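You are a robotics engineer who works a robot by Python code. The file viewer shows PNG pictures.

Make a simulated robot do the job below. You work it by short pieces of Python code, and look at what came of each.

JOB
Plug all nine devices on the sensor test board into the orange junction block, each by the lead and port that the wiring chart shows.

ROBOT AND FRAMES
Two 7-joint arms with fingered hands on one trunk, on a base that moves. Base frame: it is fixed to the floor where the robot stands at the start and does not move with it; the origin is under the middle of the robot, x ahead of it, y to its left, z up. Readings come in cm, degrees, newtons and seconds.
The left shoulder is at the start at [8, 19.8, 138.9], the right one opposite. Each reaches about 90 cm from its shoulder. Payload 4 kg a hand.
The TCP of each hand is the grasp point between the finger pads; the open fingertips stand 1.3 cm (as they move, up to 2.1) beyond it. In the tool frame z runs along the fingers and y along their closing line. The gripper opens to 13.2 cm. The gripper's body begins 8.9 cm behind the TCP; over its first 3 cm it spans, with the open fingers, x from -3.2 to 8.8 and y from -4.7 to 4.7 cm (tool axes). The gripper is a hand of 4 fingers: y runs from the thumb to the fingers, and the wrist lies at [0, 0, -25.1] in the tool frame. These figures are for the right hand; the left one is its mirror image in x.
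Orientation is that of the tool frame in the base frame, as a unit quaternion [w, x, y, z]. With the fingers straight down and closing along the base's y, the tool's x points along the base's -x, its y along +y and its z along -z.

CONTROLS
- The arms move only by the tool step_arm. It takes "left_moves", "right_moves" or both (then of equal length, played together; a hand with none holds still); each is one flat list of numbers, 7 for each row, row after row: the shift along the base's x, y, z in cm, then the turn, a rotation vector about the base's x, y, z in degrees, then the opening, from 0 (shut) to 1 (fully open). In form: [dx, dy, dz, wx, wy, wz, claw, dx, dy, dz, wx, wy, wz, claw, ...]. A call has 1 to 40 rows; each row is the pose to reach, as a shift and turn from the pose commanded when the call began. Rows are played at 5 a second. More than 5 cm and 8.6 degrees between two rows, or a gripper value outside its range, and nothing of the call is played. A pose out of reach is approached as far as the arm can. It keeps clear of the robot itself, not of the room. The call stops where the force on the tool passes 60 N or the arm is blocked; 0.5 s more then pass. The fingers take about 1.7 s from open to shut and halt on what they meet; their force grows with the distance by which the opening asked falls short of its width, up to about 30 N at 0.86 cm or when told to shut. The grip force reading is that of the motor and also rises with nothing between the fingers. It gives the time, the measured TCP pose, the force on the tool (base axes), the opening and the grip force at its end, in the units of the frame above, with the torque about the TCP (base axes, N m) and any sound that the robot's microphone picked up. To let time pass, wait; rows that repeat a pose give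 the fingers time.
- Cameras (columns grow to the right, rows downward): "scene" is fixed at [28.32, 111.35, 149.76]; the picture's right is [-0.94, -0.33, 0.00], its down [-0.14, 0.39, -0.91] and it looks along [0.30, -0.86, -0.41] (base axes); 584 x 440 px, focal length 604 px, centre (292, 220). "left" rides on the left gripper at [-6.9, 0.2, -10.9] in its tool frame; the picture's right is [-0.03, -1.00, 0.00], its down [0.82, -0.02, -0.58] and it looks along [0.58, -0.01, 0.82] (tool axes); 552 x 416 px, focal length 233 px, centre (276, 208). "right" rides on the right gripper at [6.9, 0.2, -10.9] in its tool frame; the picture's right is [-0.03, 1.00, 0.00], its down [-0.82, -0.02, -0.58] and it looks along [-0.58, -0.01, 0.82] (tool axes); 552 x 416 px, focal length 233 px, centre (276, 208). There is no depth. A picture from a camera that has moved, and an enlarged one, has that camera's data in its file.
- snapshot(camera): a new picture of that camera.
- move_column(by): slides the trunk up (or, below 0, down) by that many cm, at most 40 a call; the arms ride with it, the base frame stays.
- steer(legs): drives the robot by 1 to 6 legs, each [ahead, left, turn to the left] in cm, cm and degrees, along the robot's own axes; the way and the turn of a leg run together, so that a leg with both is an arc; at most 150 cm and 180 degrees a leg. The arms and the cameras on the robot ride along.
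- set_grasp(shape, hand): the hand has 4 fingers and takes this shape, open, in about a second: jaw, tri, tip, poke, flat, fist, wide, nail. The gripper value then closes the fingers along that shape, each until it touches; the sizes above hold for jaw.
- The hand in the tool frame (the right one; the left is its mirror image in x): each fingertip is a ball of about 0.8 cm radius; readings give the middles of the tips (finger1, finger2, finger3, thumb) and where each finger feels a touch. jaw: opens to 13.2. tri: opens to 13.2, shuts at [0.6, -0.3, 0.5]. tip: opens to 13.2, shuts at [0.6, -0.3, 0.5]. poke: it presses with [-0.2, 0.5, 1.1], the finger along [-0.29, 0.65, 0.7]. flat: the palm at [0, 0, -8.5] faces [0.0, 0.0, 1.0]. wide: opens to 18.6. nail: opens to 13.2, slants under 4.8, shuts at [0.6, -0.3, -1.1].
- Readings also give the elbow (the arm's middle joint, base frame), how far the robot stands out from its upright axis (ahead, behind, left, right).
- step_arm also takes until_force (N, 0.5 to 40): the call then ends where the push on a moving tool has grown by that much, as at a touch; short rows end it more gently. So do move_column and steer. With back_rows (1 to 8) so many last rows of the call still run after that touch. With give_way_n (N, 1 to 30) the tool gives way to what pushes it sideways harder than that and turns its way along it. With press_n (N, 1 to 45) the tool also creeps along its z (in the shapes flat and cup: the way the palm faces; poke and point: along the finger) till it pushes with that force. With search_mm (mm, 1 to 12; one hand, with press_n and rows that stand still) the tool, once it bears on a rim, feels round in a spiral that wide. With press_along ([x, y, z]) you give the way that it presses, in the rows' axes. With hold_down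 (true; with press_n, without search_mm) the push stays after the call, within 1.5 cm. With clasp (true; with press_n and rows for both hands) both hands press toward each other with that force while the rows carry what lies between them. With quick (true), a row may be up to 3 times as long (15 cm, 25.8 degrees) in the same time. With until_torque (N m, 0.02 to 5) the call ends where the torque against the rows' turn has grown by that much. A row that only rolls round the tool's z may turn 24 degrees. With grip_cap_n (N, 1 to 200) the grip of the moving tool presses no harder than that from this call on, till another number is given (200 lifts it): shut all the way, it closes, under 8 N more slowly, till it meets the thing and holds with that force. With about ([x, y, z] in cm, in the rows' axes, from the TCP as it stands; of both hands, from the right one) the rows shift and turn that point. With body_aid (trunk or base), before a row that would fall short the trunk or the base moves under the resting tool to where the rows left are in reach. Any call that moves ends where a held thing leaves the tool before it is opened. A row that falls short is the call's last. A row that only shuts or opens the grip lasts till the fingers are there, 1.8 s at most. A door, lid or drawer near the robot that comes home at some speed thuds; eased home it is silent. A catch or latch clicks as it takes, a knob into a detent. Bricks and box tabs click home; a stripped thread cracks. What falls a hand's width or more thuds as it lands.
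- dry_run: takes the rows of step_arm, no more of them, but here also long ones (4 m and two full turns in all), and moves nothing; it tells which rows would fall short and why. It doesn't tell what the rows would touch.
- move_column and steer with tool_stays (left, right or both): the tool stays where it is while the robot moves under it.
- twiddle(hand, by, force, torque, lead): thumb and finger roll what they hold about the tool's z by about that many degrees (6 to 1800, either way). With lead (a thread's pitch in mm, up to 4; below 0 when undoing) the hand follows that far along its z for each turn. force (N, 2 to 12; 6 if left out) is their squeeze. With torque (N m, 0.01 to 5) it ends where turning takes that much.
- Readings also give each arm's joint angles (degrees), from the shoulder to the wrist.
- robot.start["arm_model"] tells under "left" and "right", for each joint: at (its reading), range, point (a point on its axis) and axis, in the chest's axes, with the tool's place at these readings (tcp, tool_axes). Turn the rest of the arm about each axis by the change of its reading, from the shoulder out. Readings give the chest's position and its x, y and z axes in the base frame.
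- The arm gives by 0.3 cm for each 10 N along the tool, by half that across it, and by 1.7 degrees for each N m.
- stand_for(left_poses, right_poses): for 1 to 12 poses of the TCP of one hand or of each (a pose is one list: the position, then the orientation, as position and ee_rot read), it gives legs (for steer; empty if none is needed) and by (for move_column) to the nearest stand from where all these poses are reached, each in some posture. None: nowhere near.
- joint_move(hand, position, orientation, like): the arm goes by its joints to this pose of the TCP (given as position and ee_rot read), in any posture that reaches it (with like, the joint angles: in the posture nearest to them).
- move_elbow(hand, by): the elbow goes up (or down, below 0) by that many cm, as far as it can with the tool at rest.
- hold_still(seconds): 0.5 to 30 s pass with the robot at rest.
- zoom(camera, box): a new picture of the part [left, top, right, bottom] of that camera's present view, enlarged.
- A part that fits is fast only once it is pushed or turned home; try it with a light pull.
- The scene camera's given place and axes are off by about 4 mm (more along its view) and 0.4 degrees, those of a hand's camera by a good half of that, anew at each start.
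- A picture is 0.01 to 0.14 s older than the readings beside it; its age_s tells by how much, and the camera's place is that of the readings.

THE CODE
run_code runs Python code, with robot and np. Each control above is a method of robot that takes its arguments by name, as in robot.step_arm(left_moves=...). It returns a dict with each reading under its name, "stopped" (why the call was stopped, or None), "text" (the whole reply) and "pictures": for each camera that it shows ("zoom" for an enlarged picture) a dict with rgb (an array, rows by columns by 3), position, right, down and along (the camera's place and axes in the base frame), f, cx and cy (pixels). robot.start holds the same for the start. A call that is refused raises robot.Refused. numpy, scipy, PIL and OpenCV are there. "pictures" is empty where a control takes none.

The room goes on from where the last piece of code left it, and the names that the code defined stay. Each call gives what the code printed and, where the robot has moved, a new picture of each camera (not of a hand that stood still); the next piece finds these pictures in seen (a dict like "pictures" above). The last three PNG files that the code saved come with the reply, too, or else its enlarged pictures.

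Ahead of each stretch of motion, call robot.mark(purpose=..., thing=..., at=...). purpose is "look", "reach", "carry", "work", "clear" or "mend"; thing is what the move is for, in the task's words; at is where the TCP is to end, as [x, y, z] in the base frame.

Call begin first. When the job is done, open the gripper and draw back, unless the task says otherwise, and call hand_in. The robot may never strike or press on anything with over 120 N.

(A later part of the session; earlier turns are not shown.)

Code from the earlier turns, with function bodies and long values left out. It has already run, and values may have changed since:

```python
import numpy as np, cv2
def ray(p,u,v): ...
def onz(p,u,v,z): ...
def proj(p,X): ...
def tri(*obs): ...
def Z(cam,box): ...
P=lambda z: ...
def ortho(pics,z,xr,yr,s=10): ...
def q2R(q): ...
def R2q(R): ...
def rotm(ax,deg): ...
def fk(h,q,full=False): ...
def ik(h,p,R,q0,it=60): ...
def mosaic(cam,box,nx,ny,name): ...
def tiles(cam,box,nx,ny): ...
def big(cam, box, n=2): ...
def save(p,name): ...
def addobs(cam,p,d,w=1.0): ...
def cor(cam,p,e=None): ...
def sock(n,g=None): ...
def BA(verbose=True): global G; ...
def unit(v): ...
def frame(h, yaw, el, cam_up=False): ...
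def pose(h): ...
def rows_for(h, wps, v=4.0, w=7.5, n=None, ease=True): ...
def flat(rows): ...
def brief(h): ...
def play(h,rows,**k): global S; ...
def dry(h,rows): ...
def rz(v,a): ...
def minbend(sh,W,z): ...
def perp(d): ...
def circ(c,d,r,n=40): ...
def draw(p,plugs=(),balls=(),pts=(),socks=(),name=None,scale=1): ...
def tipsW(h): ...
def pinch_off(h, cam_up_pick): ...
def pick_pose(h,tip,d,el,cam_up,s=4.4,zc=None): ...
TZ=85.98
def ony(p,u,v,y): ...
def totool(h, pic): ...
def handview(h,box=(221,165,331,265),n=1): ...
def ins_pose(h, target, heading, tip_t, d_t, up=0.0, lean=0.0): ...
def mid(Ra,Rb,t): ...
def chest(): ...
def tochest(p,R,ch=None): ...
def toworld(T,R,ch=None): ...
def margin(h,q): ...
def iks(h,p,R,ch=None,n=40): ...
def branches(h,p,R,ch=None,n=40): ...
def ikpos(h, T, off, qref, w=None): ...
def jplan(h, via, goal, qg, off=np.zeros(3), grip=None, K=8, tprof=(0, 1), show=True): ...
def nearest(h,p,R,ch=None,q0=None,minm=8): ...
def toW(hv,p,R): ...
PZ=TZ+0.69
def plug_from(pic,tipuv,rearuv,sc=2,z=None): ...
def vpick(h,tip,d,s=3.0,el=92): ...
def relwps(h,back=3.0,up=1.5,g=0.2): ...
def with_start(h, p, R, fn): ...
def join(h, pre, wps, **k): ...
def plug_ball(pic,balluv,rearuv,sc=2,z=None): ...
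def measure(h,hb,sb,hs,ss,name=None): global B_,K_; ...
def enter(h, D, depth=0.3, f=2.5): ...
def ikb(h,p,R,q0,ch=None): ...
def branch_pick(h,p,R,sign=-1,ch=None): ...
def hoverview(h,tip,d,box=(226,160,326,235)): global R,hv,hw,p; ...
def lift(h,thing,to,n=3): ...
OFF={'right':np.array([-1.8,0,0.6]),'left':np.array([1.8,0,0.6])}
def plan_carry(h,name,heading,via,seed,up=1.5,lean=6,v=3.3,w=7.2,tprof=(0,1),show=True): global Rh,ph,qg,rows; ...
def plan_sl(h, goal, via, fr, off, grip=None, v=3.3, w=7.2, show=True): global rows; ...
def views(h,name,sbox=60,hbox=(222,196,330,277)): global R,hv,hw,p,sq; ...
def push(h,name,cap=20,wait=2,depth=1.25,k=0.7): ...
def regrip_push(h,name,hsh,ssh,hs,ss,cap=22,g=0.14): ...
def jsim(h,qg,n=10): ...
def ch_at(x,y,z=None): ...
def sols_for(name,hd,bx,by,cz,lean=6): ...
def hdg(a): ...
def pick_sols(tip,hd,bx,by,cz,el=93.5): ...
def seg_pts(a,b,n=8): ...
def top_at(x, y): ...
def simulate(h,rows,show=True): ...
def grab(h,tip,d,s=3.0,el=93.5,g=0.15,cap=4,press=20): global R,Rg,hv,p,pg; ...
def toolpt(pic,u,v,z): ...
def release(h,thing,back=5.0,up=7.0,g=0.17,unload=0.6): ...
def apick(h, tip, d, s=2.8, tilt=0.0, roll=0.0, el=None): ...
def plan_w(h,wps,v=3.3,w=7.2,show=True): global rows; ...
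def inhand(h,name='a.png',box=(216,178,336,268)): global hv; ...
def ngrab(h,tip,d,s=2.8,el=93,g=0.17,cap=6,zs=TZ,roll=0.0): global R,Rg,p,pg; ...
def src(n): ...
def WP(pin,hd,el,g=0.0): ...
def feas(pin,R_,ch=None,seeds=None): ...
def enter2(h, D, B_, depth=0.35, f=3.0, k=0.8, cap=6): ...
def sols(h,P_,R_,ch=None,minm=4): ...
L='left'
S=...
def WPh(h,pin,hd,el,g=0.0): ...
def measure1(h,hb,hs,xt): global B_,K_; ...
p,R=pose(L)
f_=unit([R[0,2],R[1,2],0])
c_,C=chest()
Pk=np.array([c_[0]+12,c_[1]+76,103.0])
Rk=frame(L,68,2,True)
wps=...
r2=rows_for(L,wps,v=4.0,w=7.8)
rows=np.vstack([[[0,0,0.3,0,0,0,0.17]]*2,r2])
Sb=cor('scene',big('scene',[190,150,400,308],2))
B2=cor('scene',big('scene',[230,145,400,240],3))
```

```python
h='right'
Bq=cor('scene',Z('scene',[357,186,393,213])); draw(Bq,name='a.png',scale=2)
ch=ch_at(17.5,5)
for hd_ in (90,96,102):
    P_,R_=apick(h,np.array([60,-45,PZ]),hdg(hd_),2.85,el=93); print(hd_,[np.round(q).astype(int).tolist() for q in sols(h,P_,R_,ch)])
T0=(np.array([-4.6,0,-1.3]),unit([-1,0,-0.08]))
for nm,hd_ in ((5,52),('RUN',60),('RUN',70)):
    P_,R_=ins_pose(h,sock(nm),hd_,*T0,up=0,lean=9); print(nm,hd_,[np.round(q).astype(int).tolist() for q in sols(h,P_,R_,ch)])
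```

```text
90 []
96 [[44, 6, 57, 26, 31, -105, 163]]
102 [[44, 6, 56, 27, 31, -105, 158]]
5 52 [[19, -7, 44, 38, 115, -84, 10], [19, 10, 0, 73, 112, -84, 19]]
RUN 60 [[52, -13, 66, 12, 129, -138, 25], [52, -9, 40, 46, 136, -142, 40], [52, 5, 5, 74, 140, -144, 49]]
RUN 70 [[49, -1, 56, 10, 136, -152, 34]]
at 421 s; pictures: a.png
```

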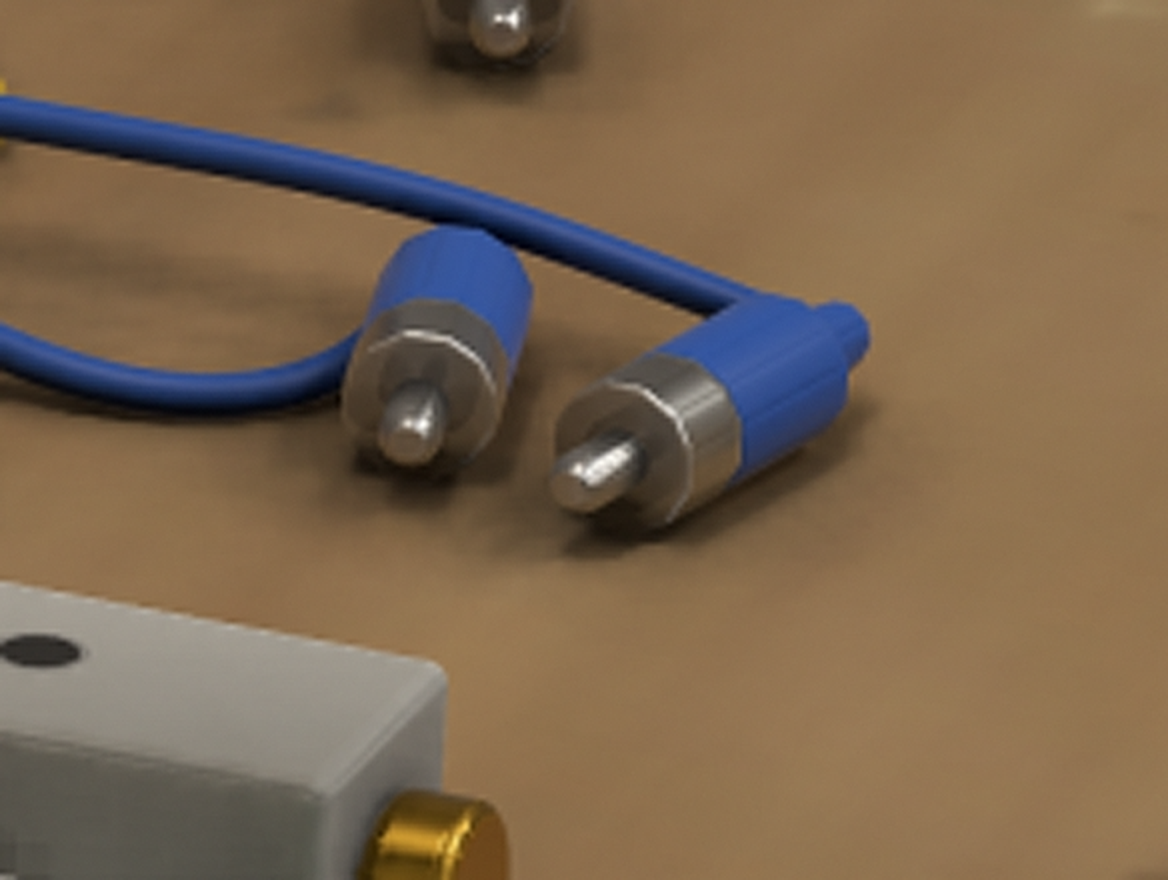

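```python
p,R=pose(h); Rv=frame(h,145,90,False)
wps=[([79,-20,104],mid(R,Rv,0.3),0.17),([70,-38,101],mid(R,Rv,0.78),0.16),([66,-47,92.5],Rv,0.15)]
ok=plan_w(h,wps,v=4.0,w=7.6); print(ok)
```

```text
3 [ 82.  -12.8 103.6] wrist [ 65. -29. 111.] elb [ 34. -27. 106.] [  4  -8  37  76  76 -66  59] 
6 [ 78.3 -21.6 104. ] wrist [ 61. -34. 117.] elb [ 32. -28. 108.] [ 11 -18  50  83  64 -84  91] 
9 [ 74.6 -28.9 103.3] wrist [ 60. -36. 122.] elb [ 32. -29. 110.] [  15  -21   61   80   59 -105  116] 
12 [ 71.  -36.  101.6] wrist [ 61. -39. 124.] elb [ 34. -30. 112.] [  19  -19   70   70   59 -124  135] 
15 [ 67.4 -43.7  96.3] wrist [ 64. -44. 121.] elb [ 37. -32. 114.] [  24  -10   68   54   54 -134  146] 
17 [ 66.  -47.   92.5] wrist [ 66. -47. 118.] elb [ 39. -33. 113.] [  26   -4   61   47   49 -132  147] 
17 rows every row is in reach
True
at 421 s; pictures: scene
```

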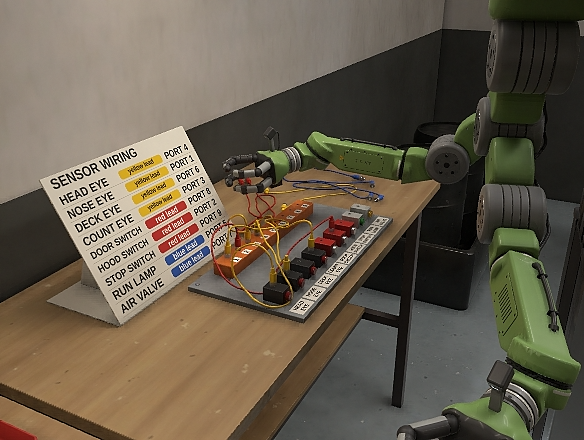

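```python
robot.mark(purpose='reach',thing='blue lead (for port 5), by its cord, to part its two plugs',at=[65.5,-47.0,86.2])
play(h,rows)
Hb=cor('right',big('right',[96,0,456,271],2)); save(Hb,'a.png')
ortho([Hb],TZ+0.6,(52,78),(-62,-33),s=32).save('b.png')
sq=cor('scene',big('scene',[325,165,395,215],2)); save(sq,'c.png')
```

```text
right t 425.8 stopped None p [ 66.29 -46.88  92.44] z [-0. -0. -1.] F [0.0, 0.2, -0.3] gap 2.05 grip 0.1 q [26.1, -4.3, 63.4, 45.4, 48.0, -131.6, 146.7] chest [17.61, -7.09, 135.83]
    right joints allow a turn about the tool's z of: [30.0, -340.0]
    stops so far: 3
at 426 s; pictures: scene, right, a.png, b.png, c.png
```

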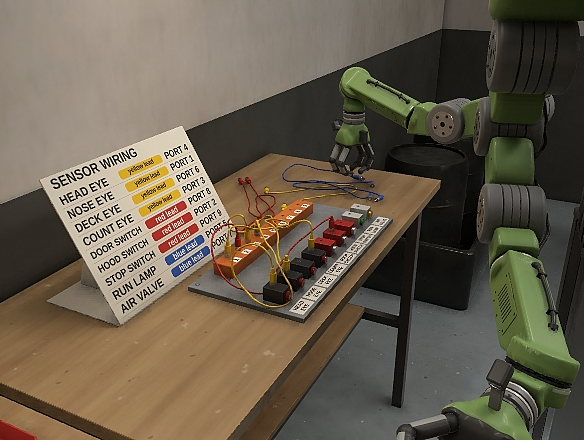

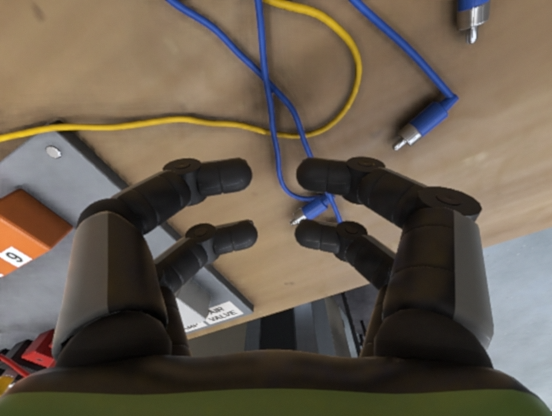

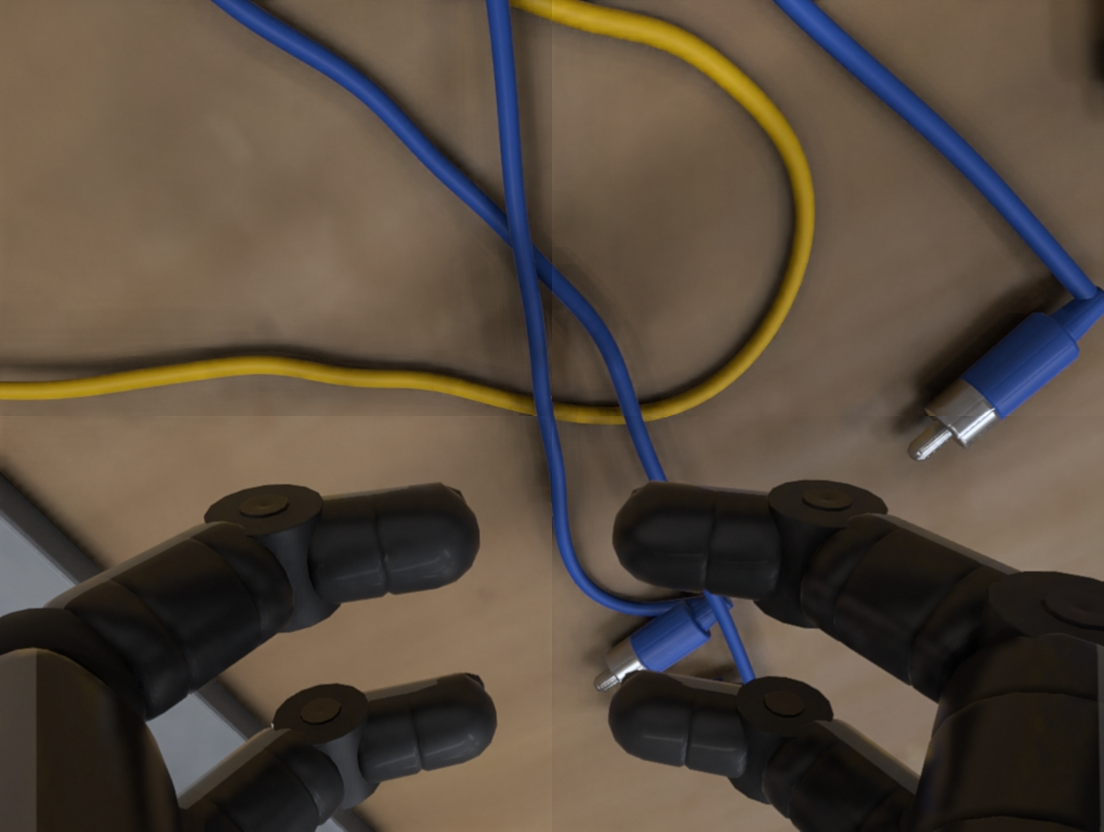

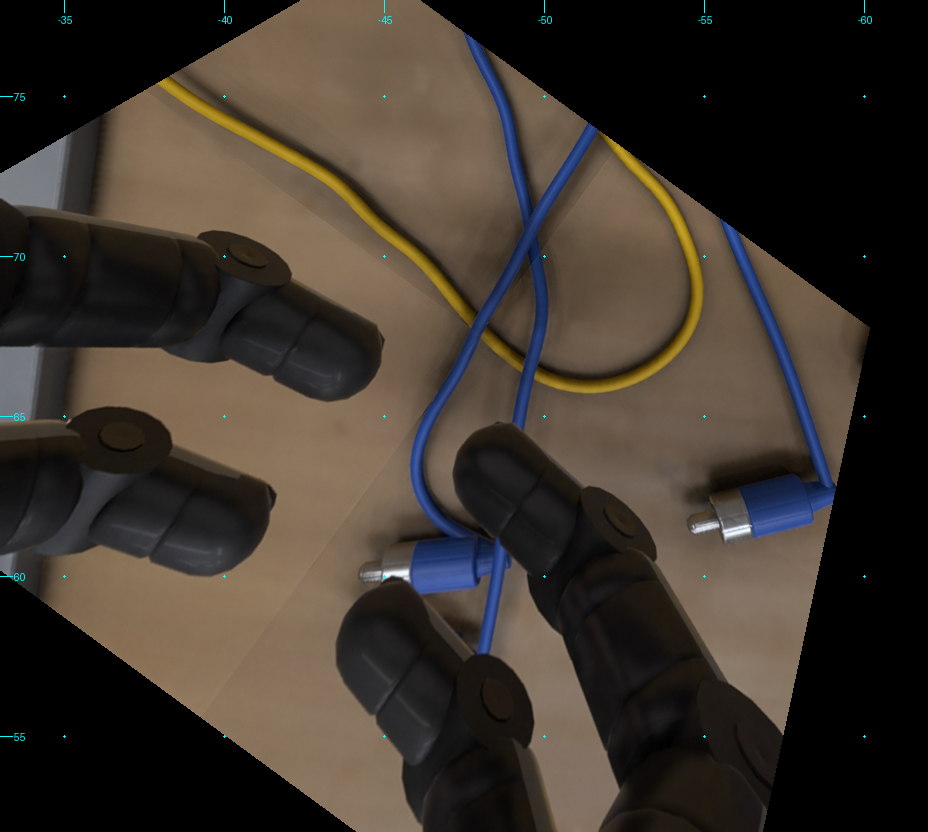

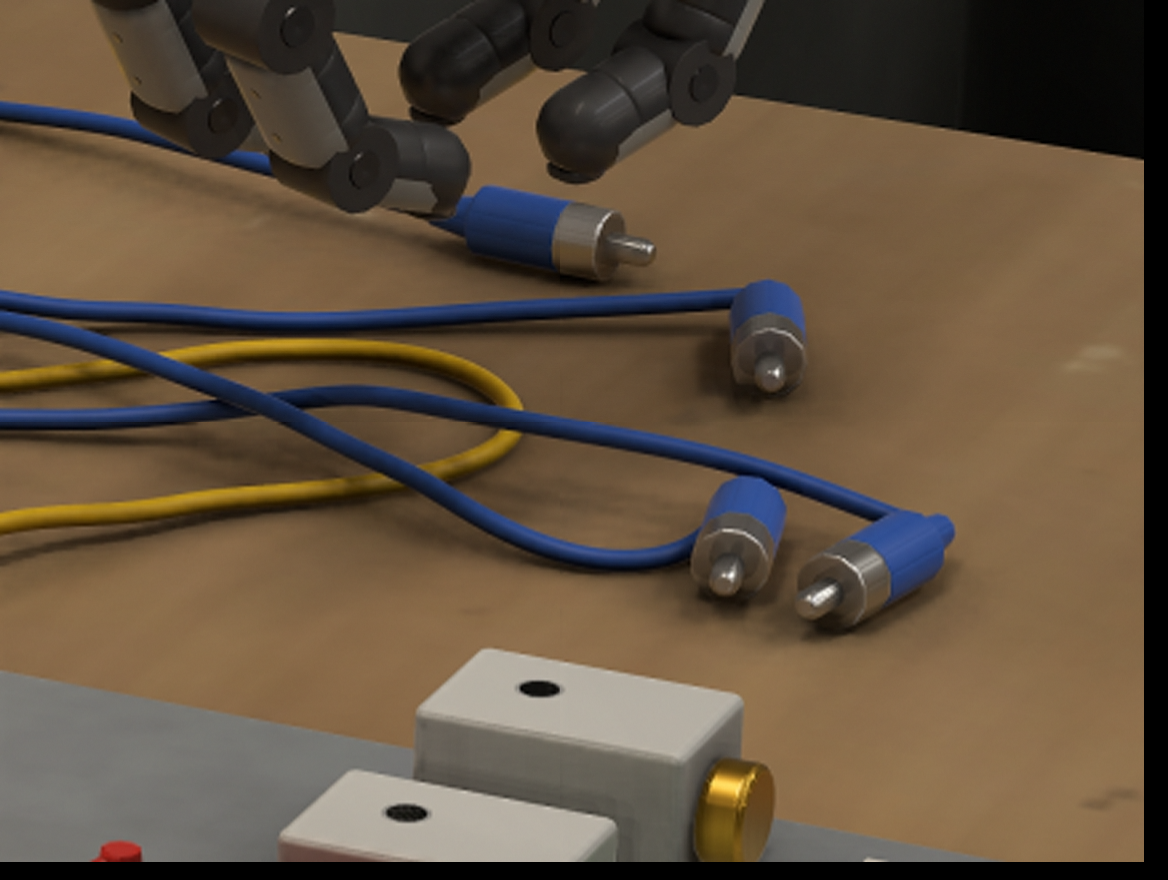

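```python
c1=onz(Hb,559,515,86.3); c2=onz(Hb,552,450,86.5); c3=onz(Hb,575,573,86.2); print(c1,c2,c3)
dC=unit([*(c3-c2)[:2],0]); hdC=np.degrees(np.arctan2(dC[1],dC[0])); print(hdC)
Rg=frame(h,hdC,106,False); pg=np.array([c1[0],c1[1],TZ+0.75])-Rg@OFF[h]
ok=plan_w(h,[(pg+[0,0,2.2],Rg,0.12),(pg+[0,0,0.45],Rg,0.12)],v=1.6,show=False)
if ok: play(h,rows)
if ok and abs(S['right_ft_force'][2])<4 and not S['stopped']:
    play(h,[[0,0,0,0,0,0,0.12]]*3+[[0,0,0,0,0,0,0.0]]*6,press_n=3,press_along=[0,0,-1],grip_cap_n=8); print(pose(h)[0]-pg,S['right_fingertips'])
    robot.mark(purpose='carry',thing='inner blue plug, by its cord, to free table',at=[70.5,-42.4,86.6])
    play(h,[[0.25*i,0.45*i,0.8*i,0,0,0,0.0] for i in range(1,4)])
hv=totool(h,big(h,[176,135,376,286],1)); draw(hv,name='a.png',scale=2)
sq=cor('scene',big('scene',[325,165,395,215],2)); save(sq,'c.png')
```

```text
[ 65.29 -46.55  86.3 ] [ 66.87 -47.48  86.5 ] [ 63.57 -45.86  86.2 ]
153.89573686598908
6 rows every row is in reach
right t 427.5 stopped None p [ 66.84 -47.53  86.72] z [ 0.25 -0.12 -0.96] F [-0.2, -0.4, 0.5] gap 1.54 grip 0.0 q [26.7, -15.0, 53.0, 64.2, 32.9, -104.0, 122.3] chest [17.42, -7.16, 135.35]
    right joints allow a turn about the tool's z of: [50.0, -300.0]
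    stops so far: 3
right t 430.1 stopped None p [ 66.83 -47.6   86.39] z [ 0.25 -0.12 -0.96] F [-1.0, -1.3, 2.8] gap 0.0 grip 8.4 q [26.5, -14.8, 52.6, 63.9, 32.5, -103.4, 122.1] chest [17.4, -7.12, 135.35]
    right_touch: [-, [-2.28, 0.15, -0.14], -, -]
    right joints allow a turn about the tool's z of: [50.0, -300.0]
    stops so far: 3
[-0.28 -0.15  0.22] [[1.84, 0.44, -0.89], [-1.81, 0.82, -1.04], [-1.8, -0.69, -0.93], [1.97, -0.62, -0.94]]
right t 431.1 stopped None p [ 67.69 -46.19  88.7 ] z [ 0.25 -0.12 -0.96] F [0.1, 0.9, -0.3] gap 0.0 grip 7.8 q [24.4, -15.6, 56.0, 64.3, 33.9, -107.6, 126.2] chest [17.42, -7.14, 135.35]
    right joints allow a turn about the tool's z of: [50.0, -300.0]
    stops so far: 3
at 432 s; pictures: scene, right, a.png, c.png
```

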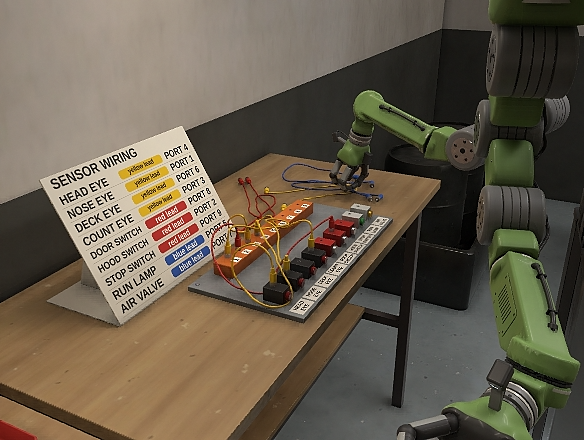

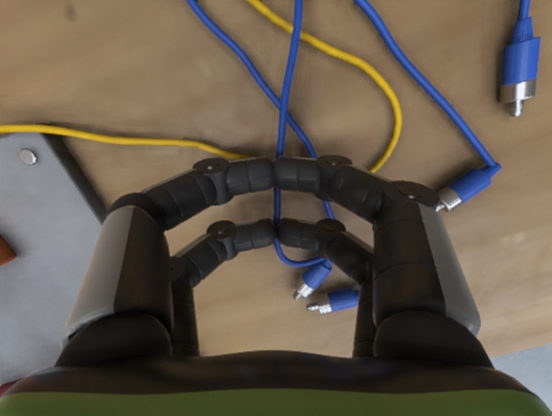

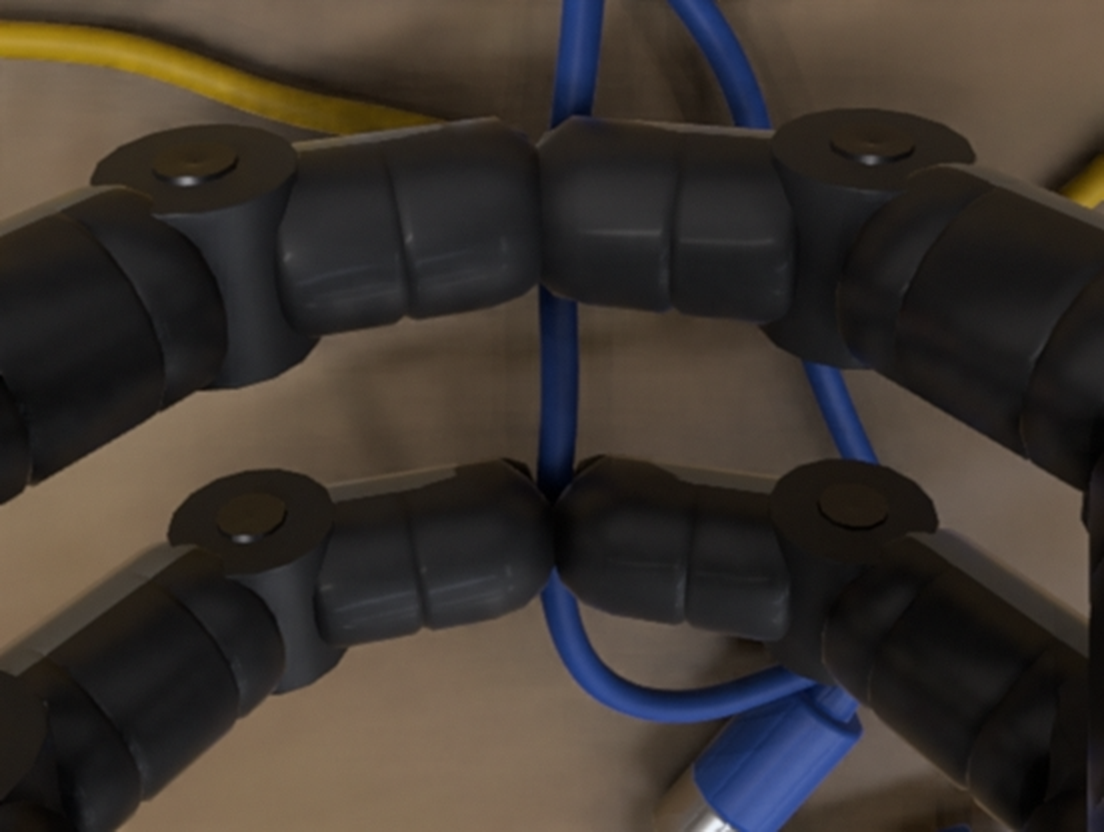

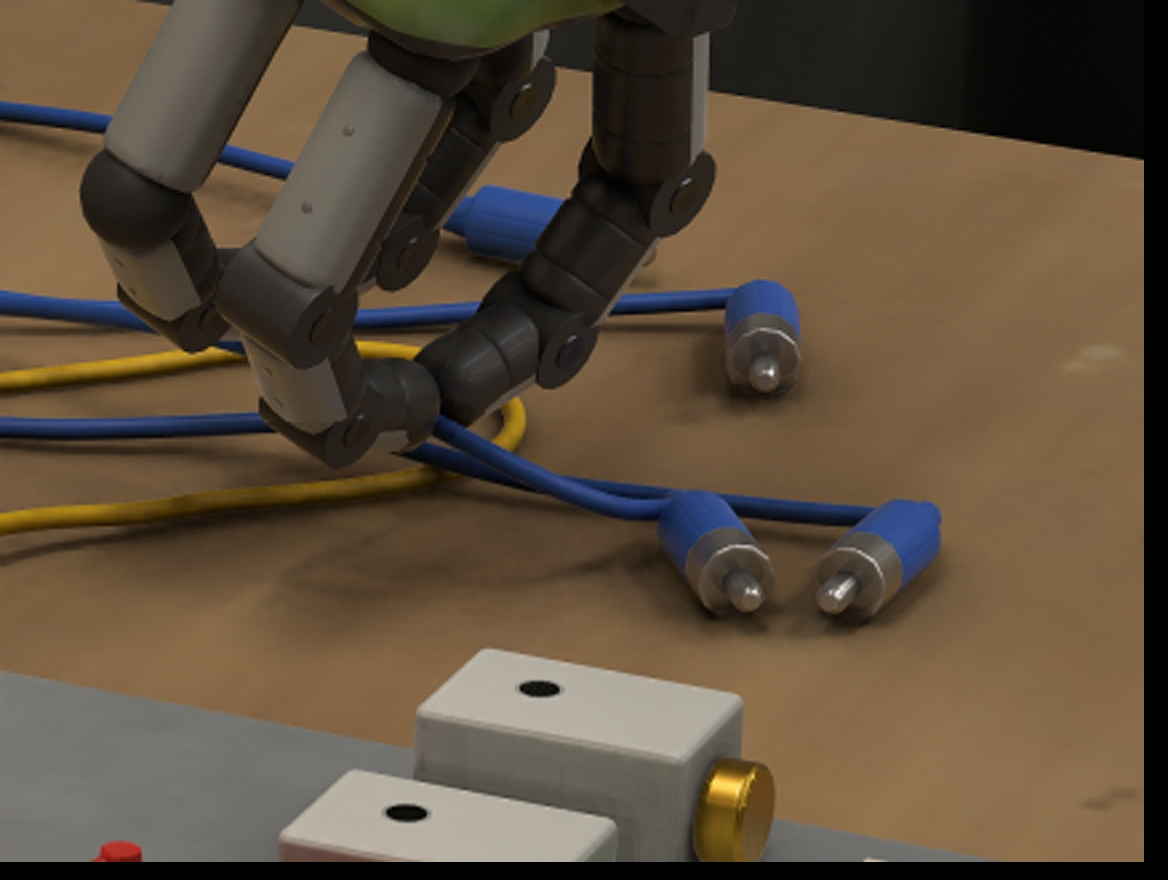

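```python
def WU(pin,hd,el,g=0.0,h='right'):
    R_=frame(h,hd,el,False); return (np.array(pin,float)-R_@OFF[h],R_,g)
wps=[WU([68.5,-41.8,89.6],160,104),WU([72.3,-40.8,88.3],166,102)]
if plan_w(h,wps,v=1.5,show=False): play(h,rows)
p,R=pose(h); hv=totool(h,big(h,[196,205,376,341],1)); hw=toW(hv,p,R); draw(hv,name='a.png',scale=2)
sq=cor('scene',big('scene',[315,165,395,215],2)); save(sq,'c.png')
```

```text
8 rows every row is in reach
right t 436.1 stopped None p [ 74.09 -41.33  87.73] z [ 0.2  -0.05 -0.98] F [-0.3, -0.8, 0.3] gap 0.0 grip 8.4 q [16.8, -0.6, 50.2, 50.7, 34.9, -107.2, 121.3] chest [17.47, -7.14, 135.35]
    right joints allow a turn about the tool's z of: [50.0, -300.0]
    stops so far: 3
at 437 s; pictures: scene, right, a.png, c.png
```

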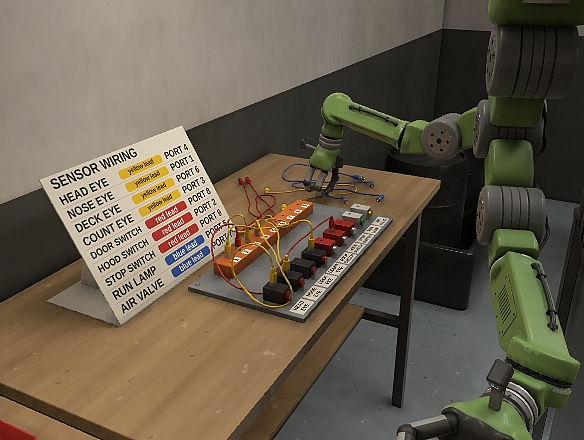

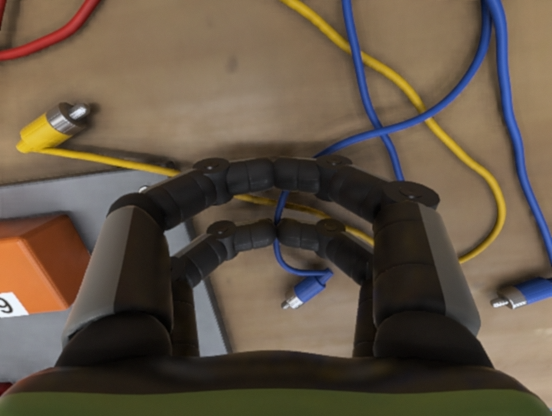

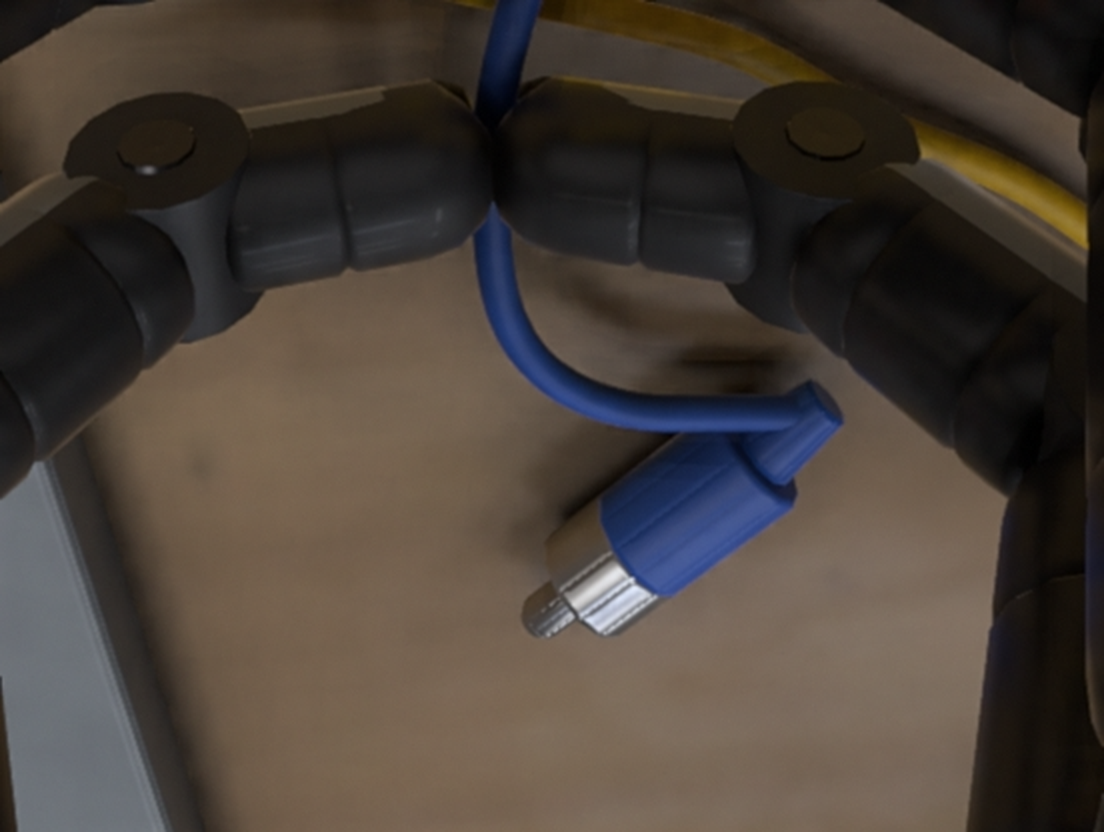

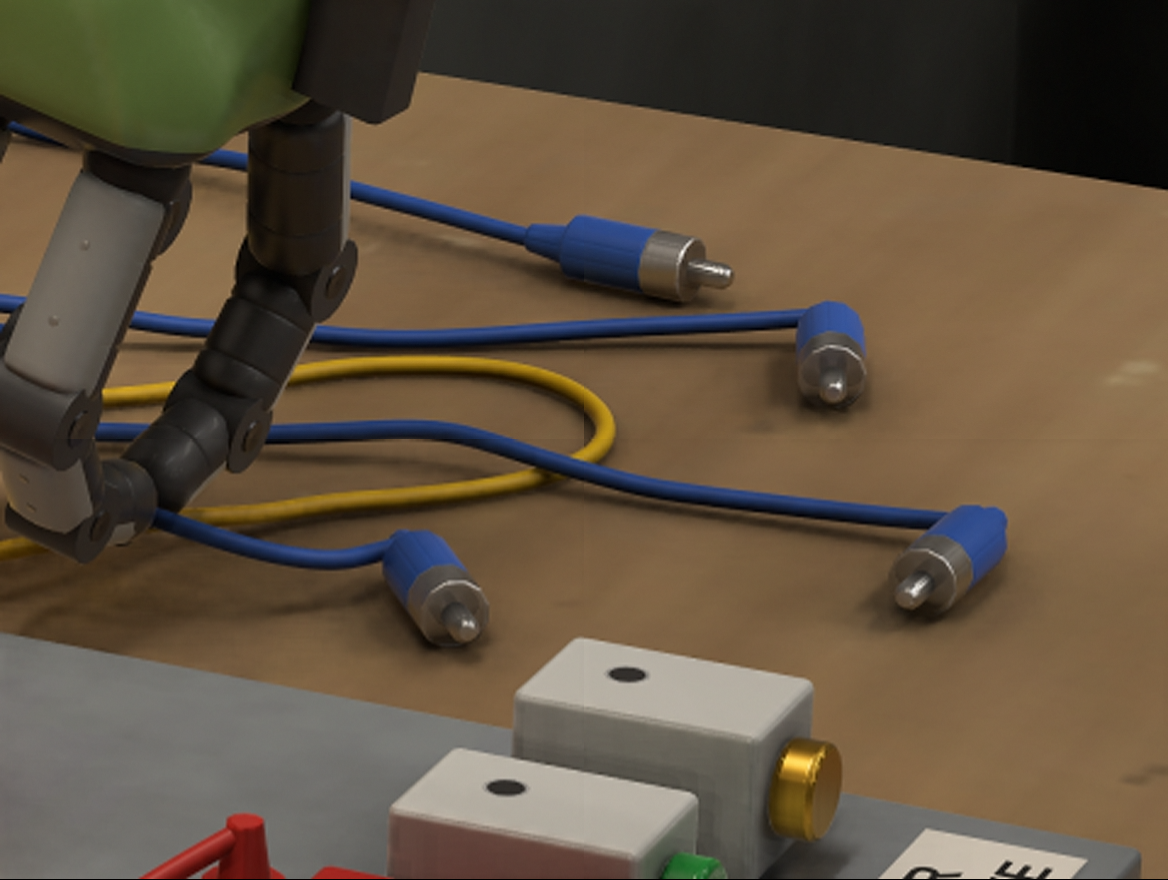

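```python
wps=[WU([70.8,-42,92.0],166,102),WU([68.8,-43.6,93.8],166,102),WU([69.3,-43.1,92.4],166,102),WU([71.5,-41.5,91.0],168,102),WU([73,-40.4,88.2],170,102)]
if plan_w(h,wps,v=1.3,show=False): play(h,rows)
p,R=pose(h); hv=totool(h,big(h,[196,205,376,341],1)); hw=toW(hv,p,R); draw(hv,name='a.png',scale=2)
sq=cor('scene',big('scene',[315,165,395,215],2)); save(sq,'c.png')
```

```text
14 rows every row is in reach
right t 442.2 stopped None p [ 74.99 -40.73  87.51] z [ 0.2  -0.04 -0.98] F [0.2, -0.7, 0.9] gap 0.0 grip 7.8 q [16.3, 1.2, 49.7, 48.5, 34.9, -106.1, 117.3] chest [17.47, -7.14, 135.35]
    right joints allow a turn about the tool's z of: [60.0, -290.0]
    stops so far: 3
at 443 s; pictures: scene, right, a.png, c.png
```

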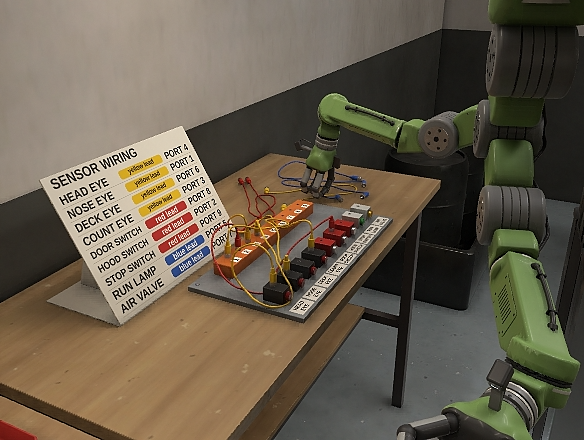

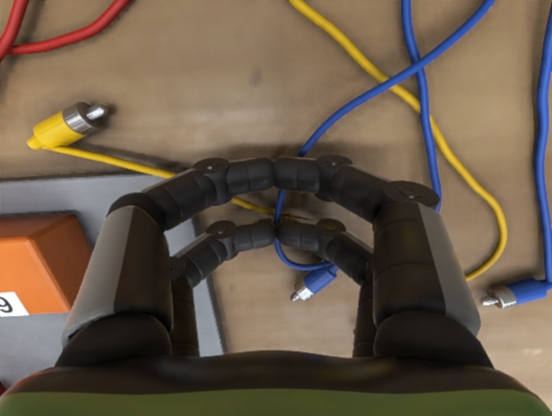

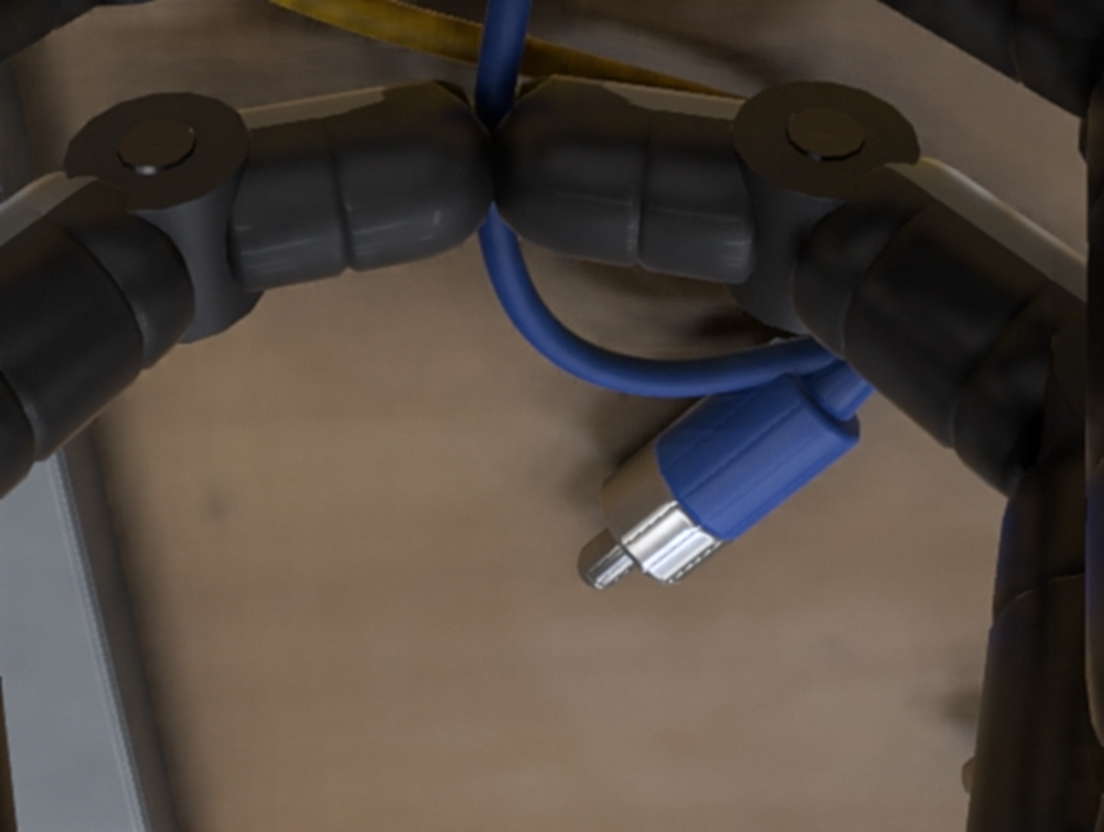

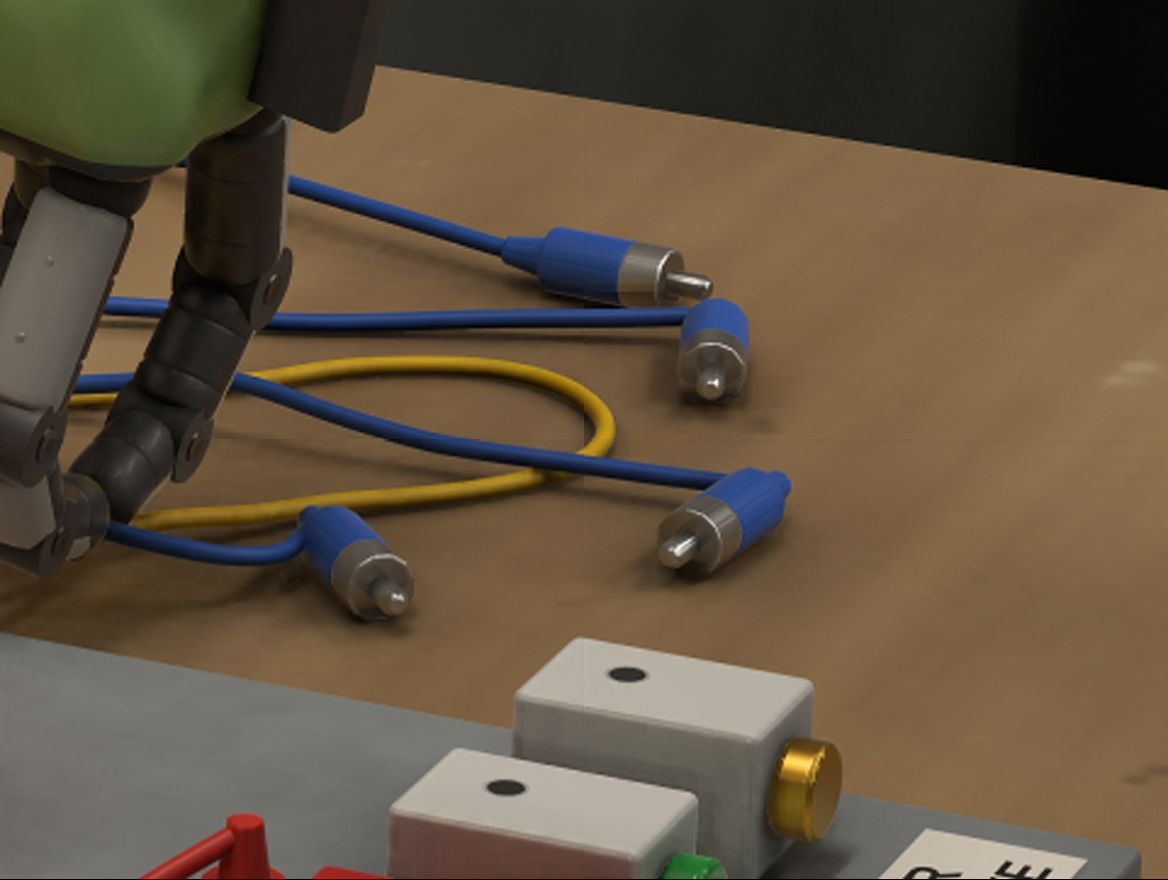

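```python
wps=[WU([71,-41.5,93.5],166,102),WU([68,-44,98.5],162,102)]
if plan_w(h,wps,v=1.8,show=False): play(h,rows)
p,R=pose(h); hv=totool(h,big(h,[186,195,376,338],1)); hw=toW(hv,p,R); draw(hv,name='a.png',scale=2)
sq=cor('scene',big('scene',[305,150,395,217],2)); save(sq,'c.png')
```

```text
9 rows every row is in reach
right t 447.3 stopped None p [ 69.96 -44.71  97.71] z [ 0.21 -0.06 -0.98] F [-0.1, 0.2, -0.1] gap 0.0 grip 8.4 q [22.4, -10.4, 69.7, 54.9, 46.4, -127.4, 131.2] chest [17.42, -7.11, 134.98]
    right joints allow a turn about the tool's z of: [50.0, -330.0]
    stops so far: 3
at 448 s; pictures: scene, right, a.png, c.png
```

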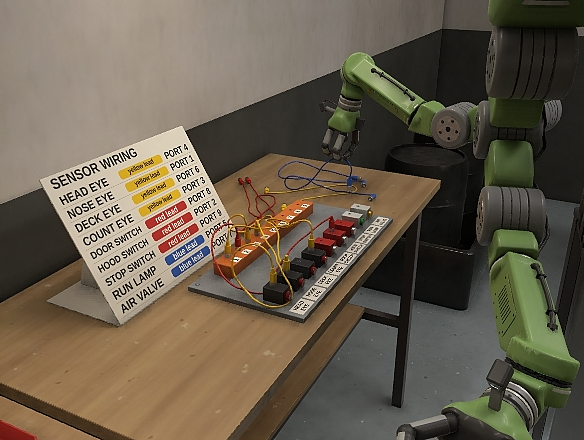

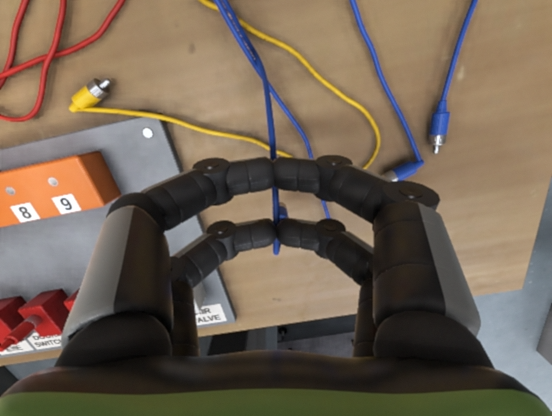

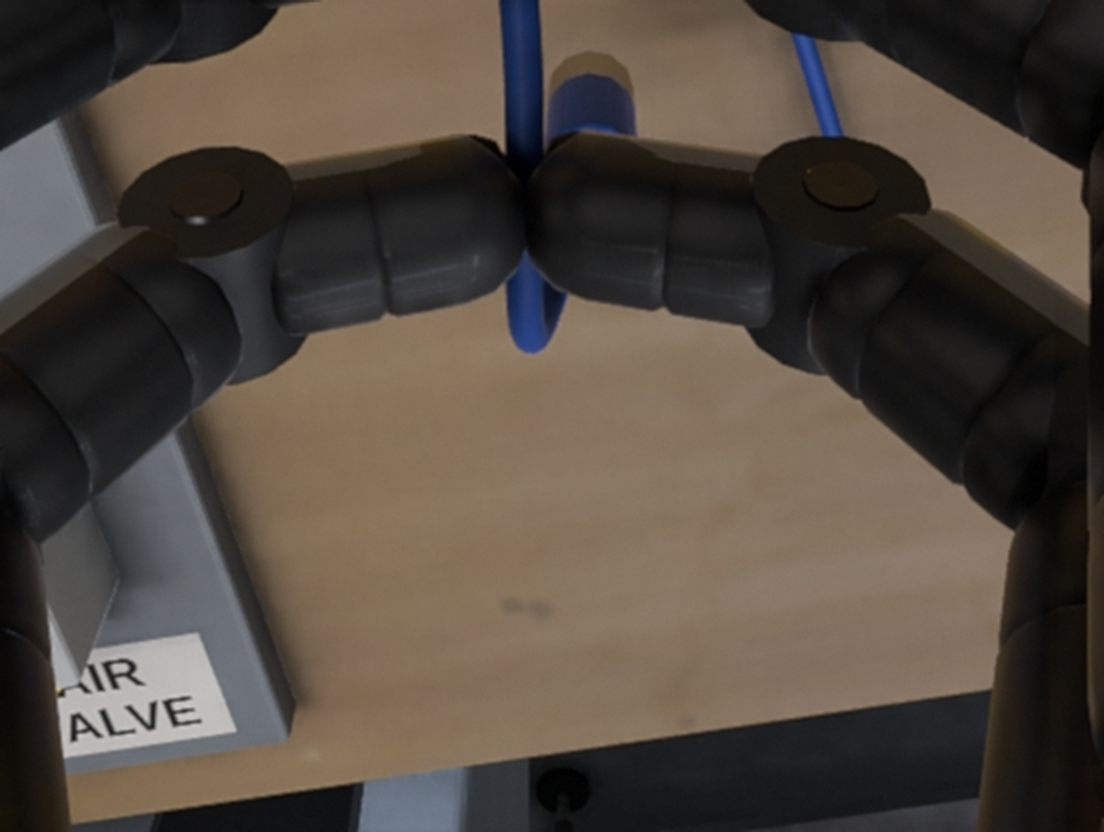

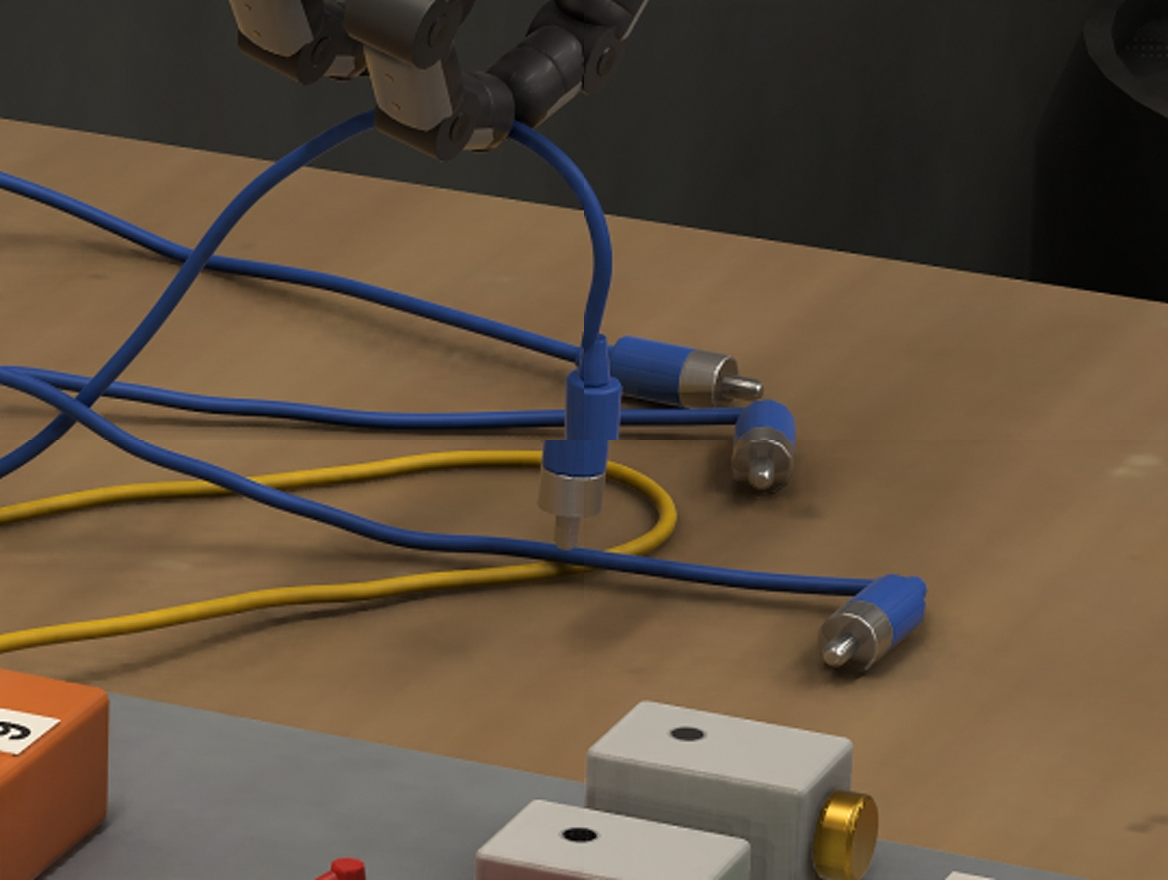

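```python
wps=[WU([67.3,-45.3,96.4],162,102),WU([69,-43,95.0],162,102),WU([71,-40,92.5],162,102),WU([72,-38.4,89.3],162,102)]
if plan_w(h,wps,v=1.2,show=False): play(h,rows)
p,R=pose(h); hv=totool(h,big(h,[196,175,416,341],1)); hw=toW(hv,p,R); draw(hv,name='a.png',scale=2)
sq=cor('scene',big('scene',[305,160,395,217],2)); save(sq,'c.png')
```

```text
13 rows every row is in reach
right t 453.3 stopped None p [ 73.79 -38.9   88.72] z [ 0.19 -0.07 -0.98] F [0.2, 0.2, 0.3] gap 0.0 grip 8.1 q [13.3, -4.4, 56.0, 49.9, 33.9, -109.2, 130.0] chest [17.43, -7.09, 134.98]
    right joints allow a turn about the tool's z of: [40.0, -310.0]
    stops so far: 3
at 454 s; pictures: scene, right, a.png, c.png
```

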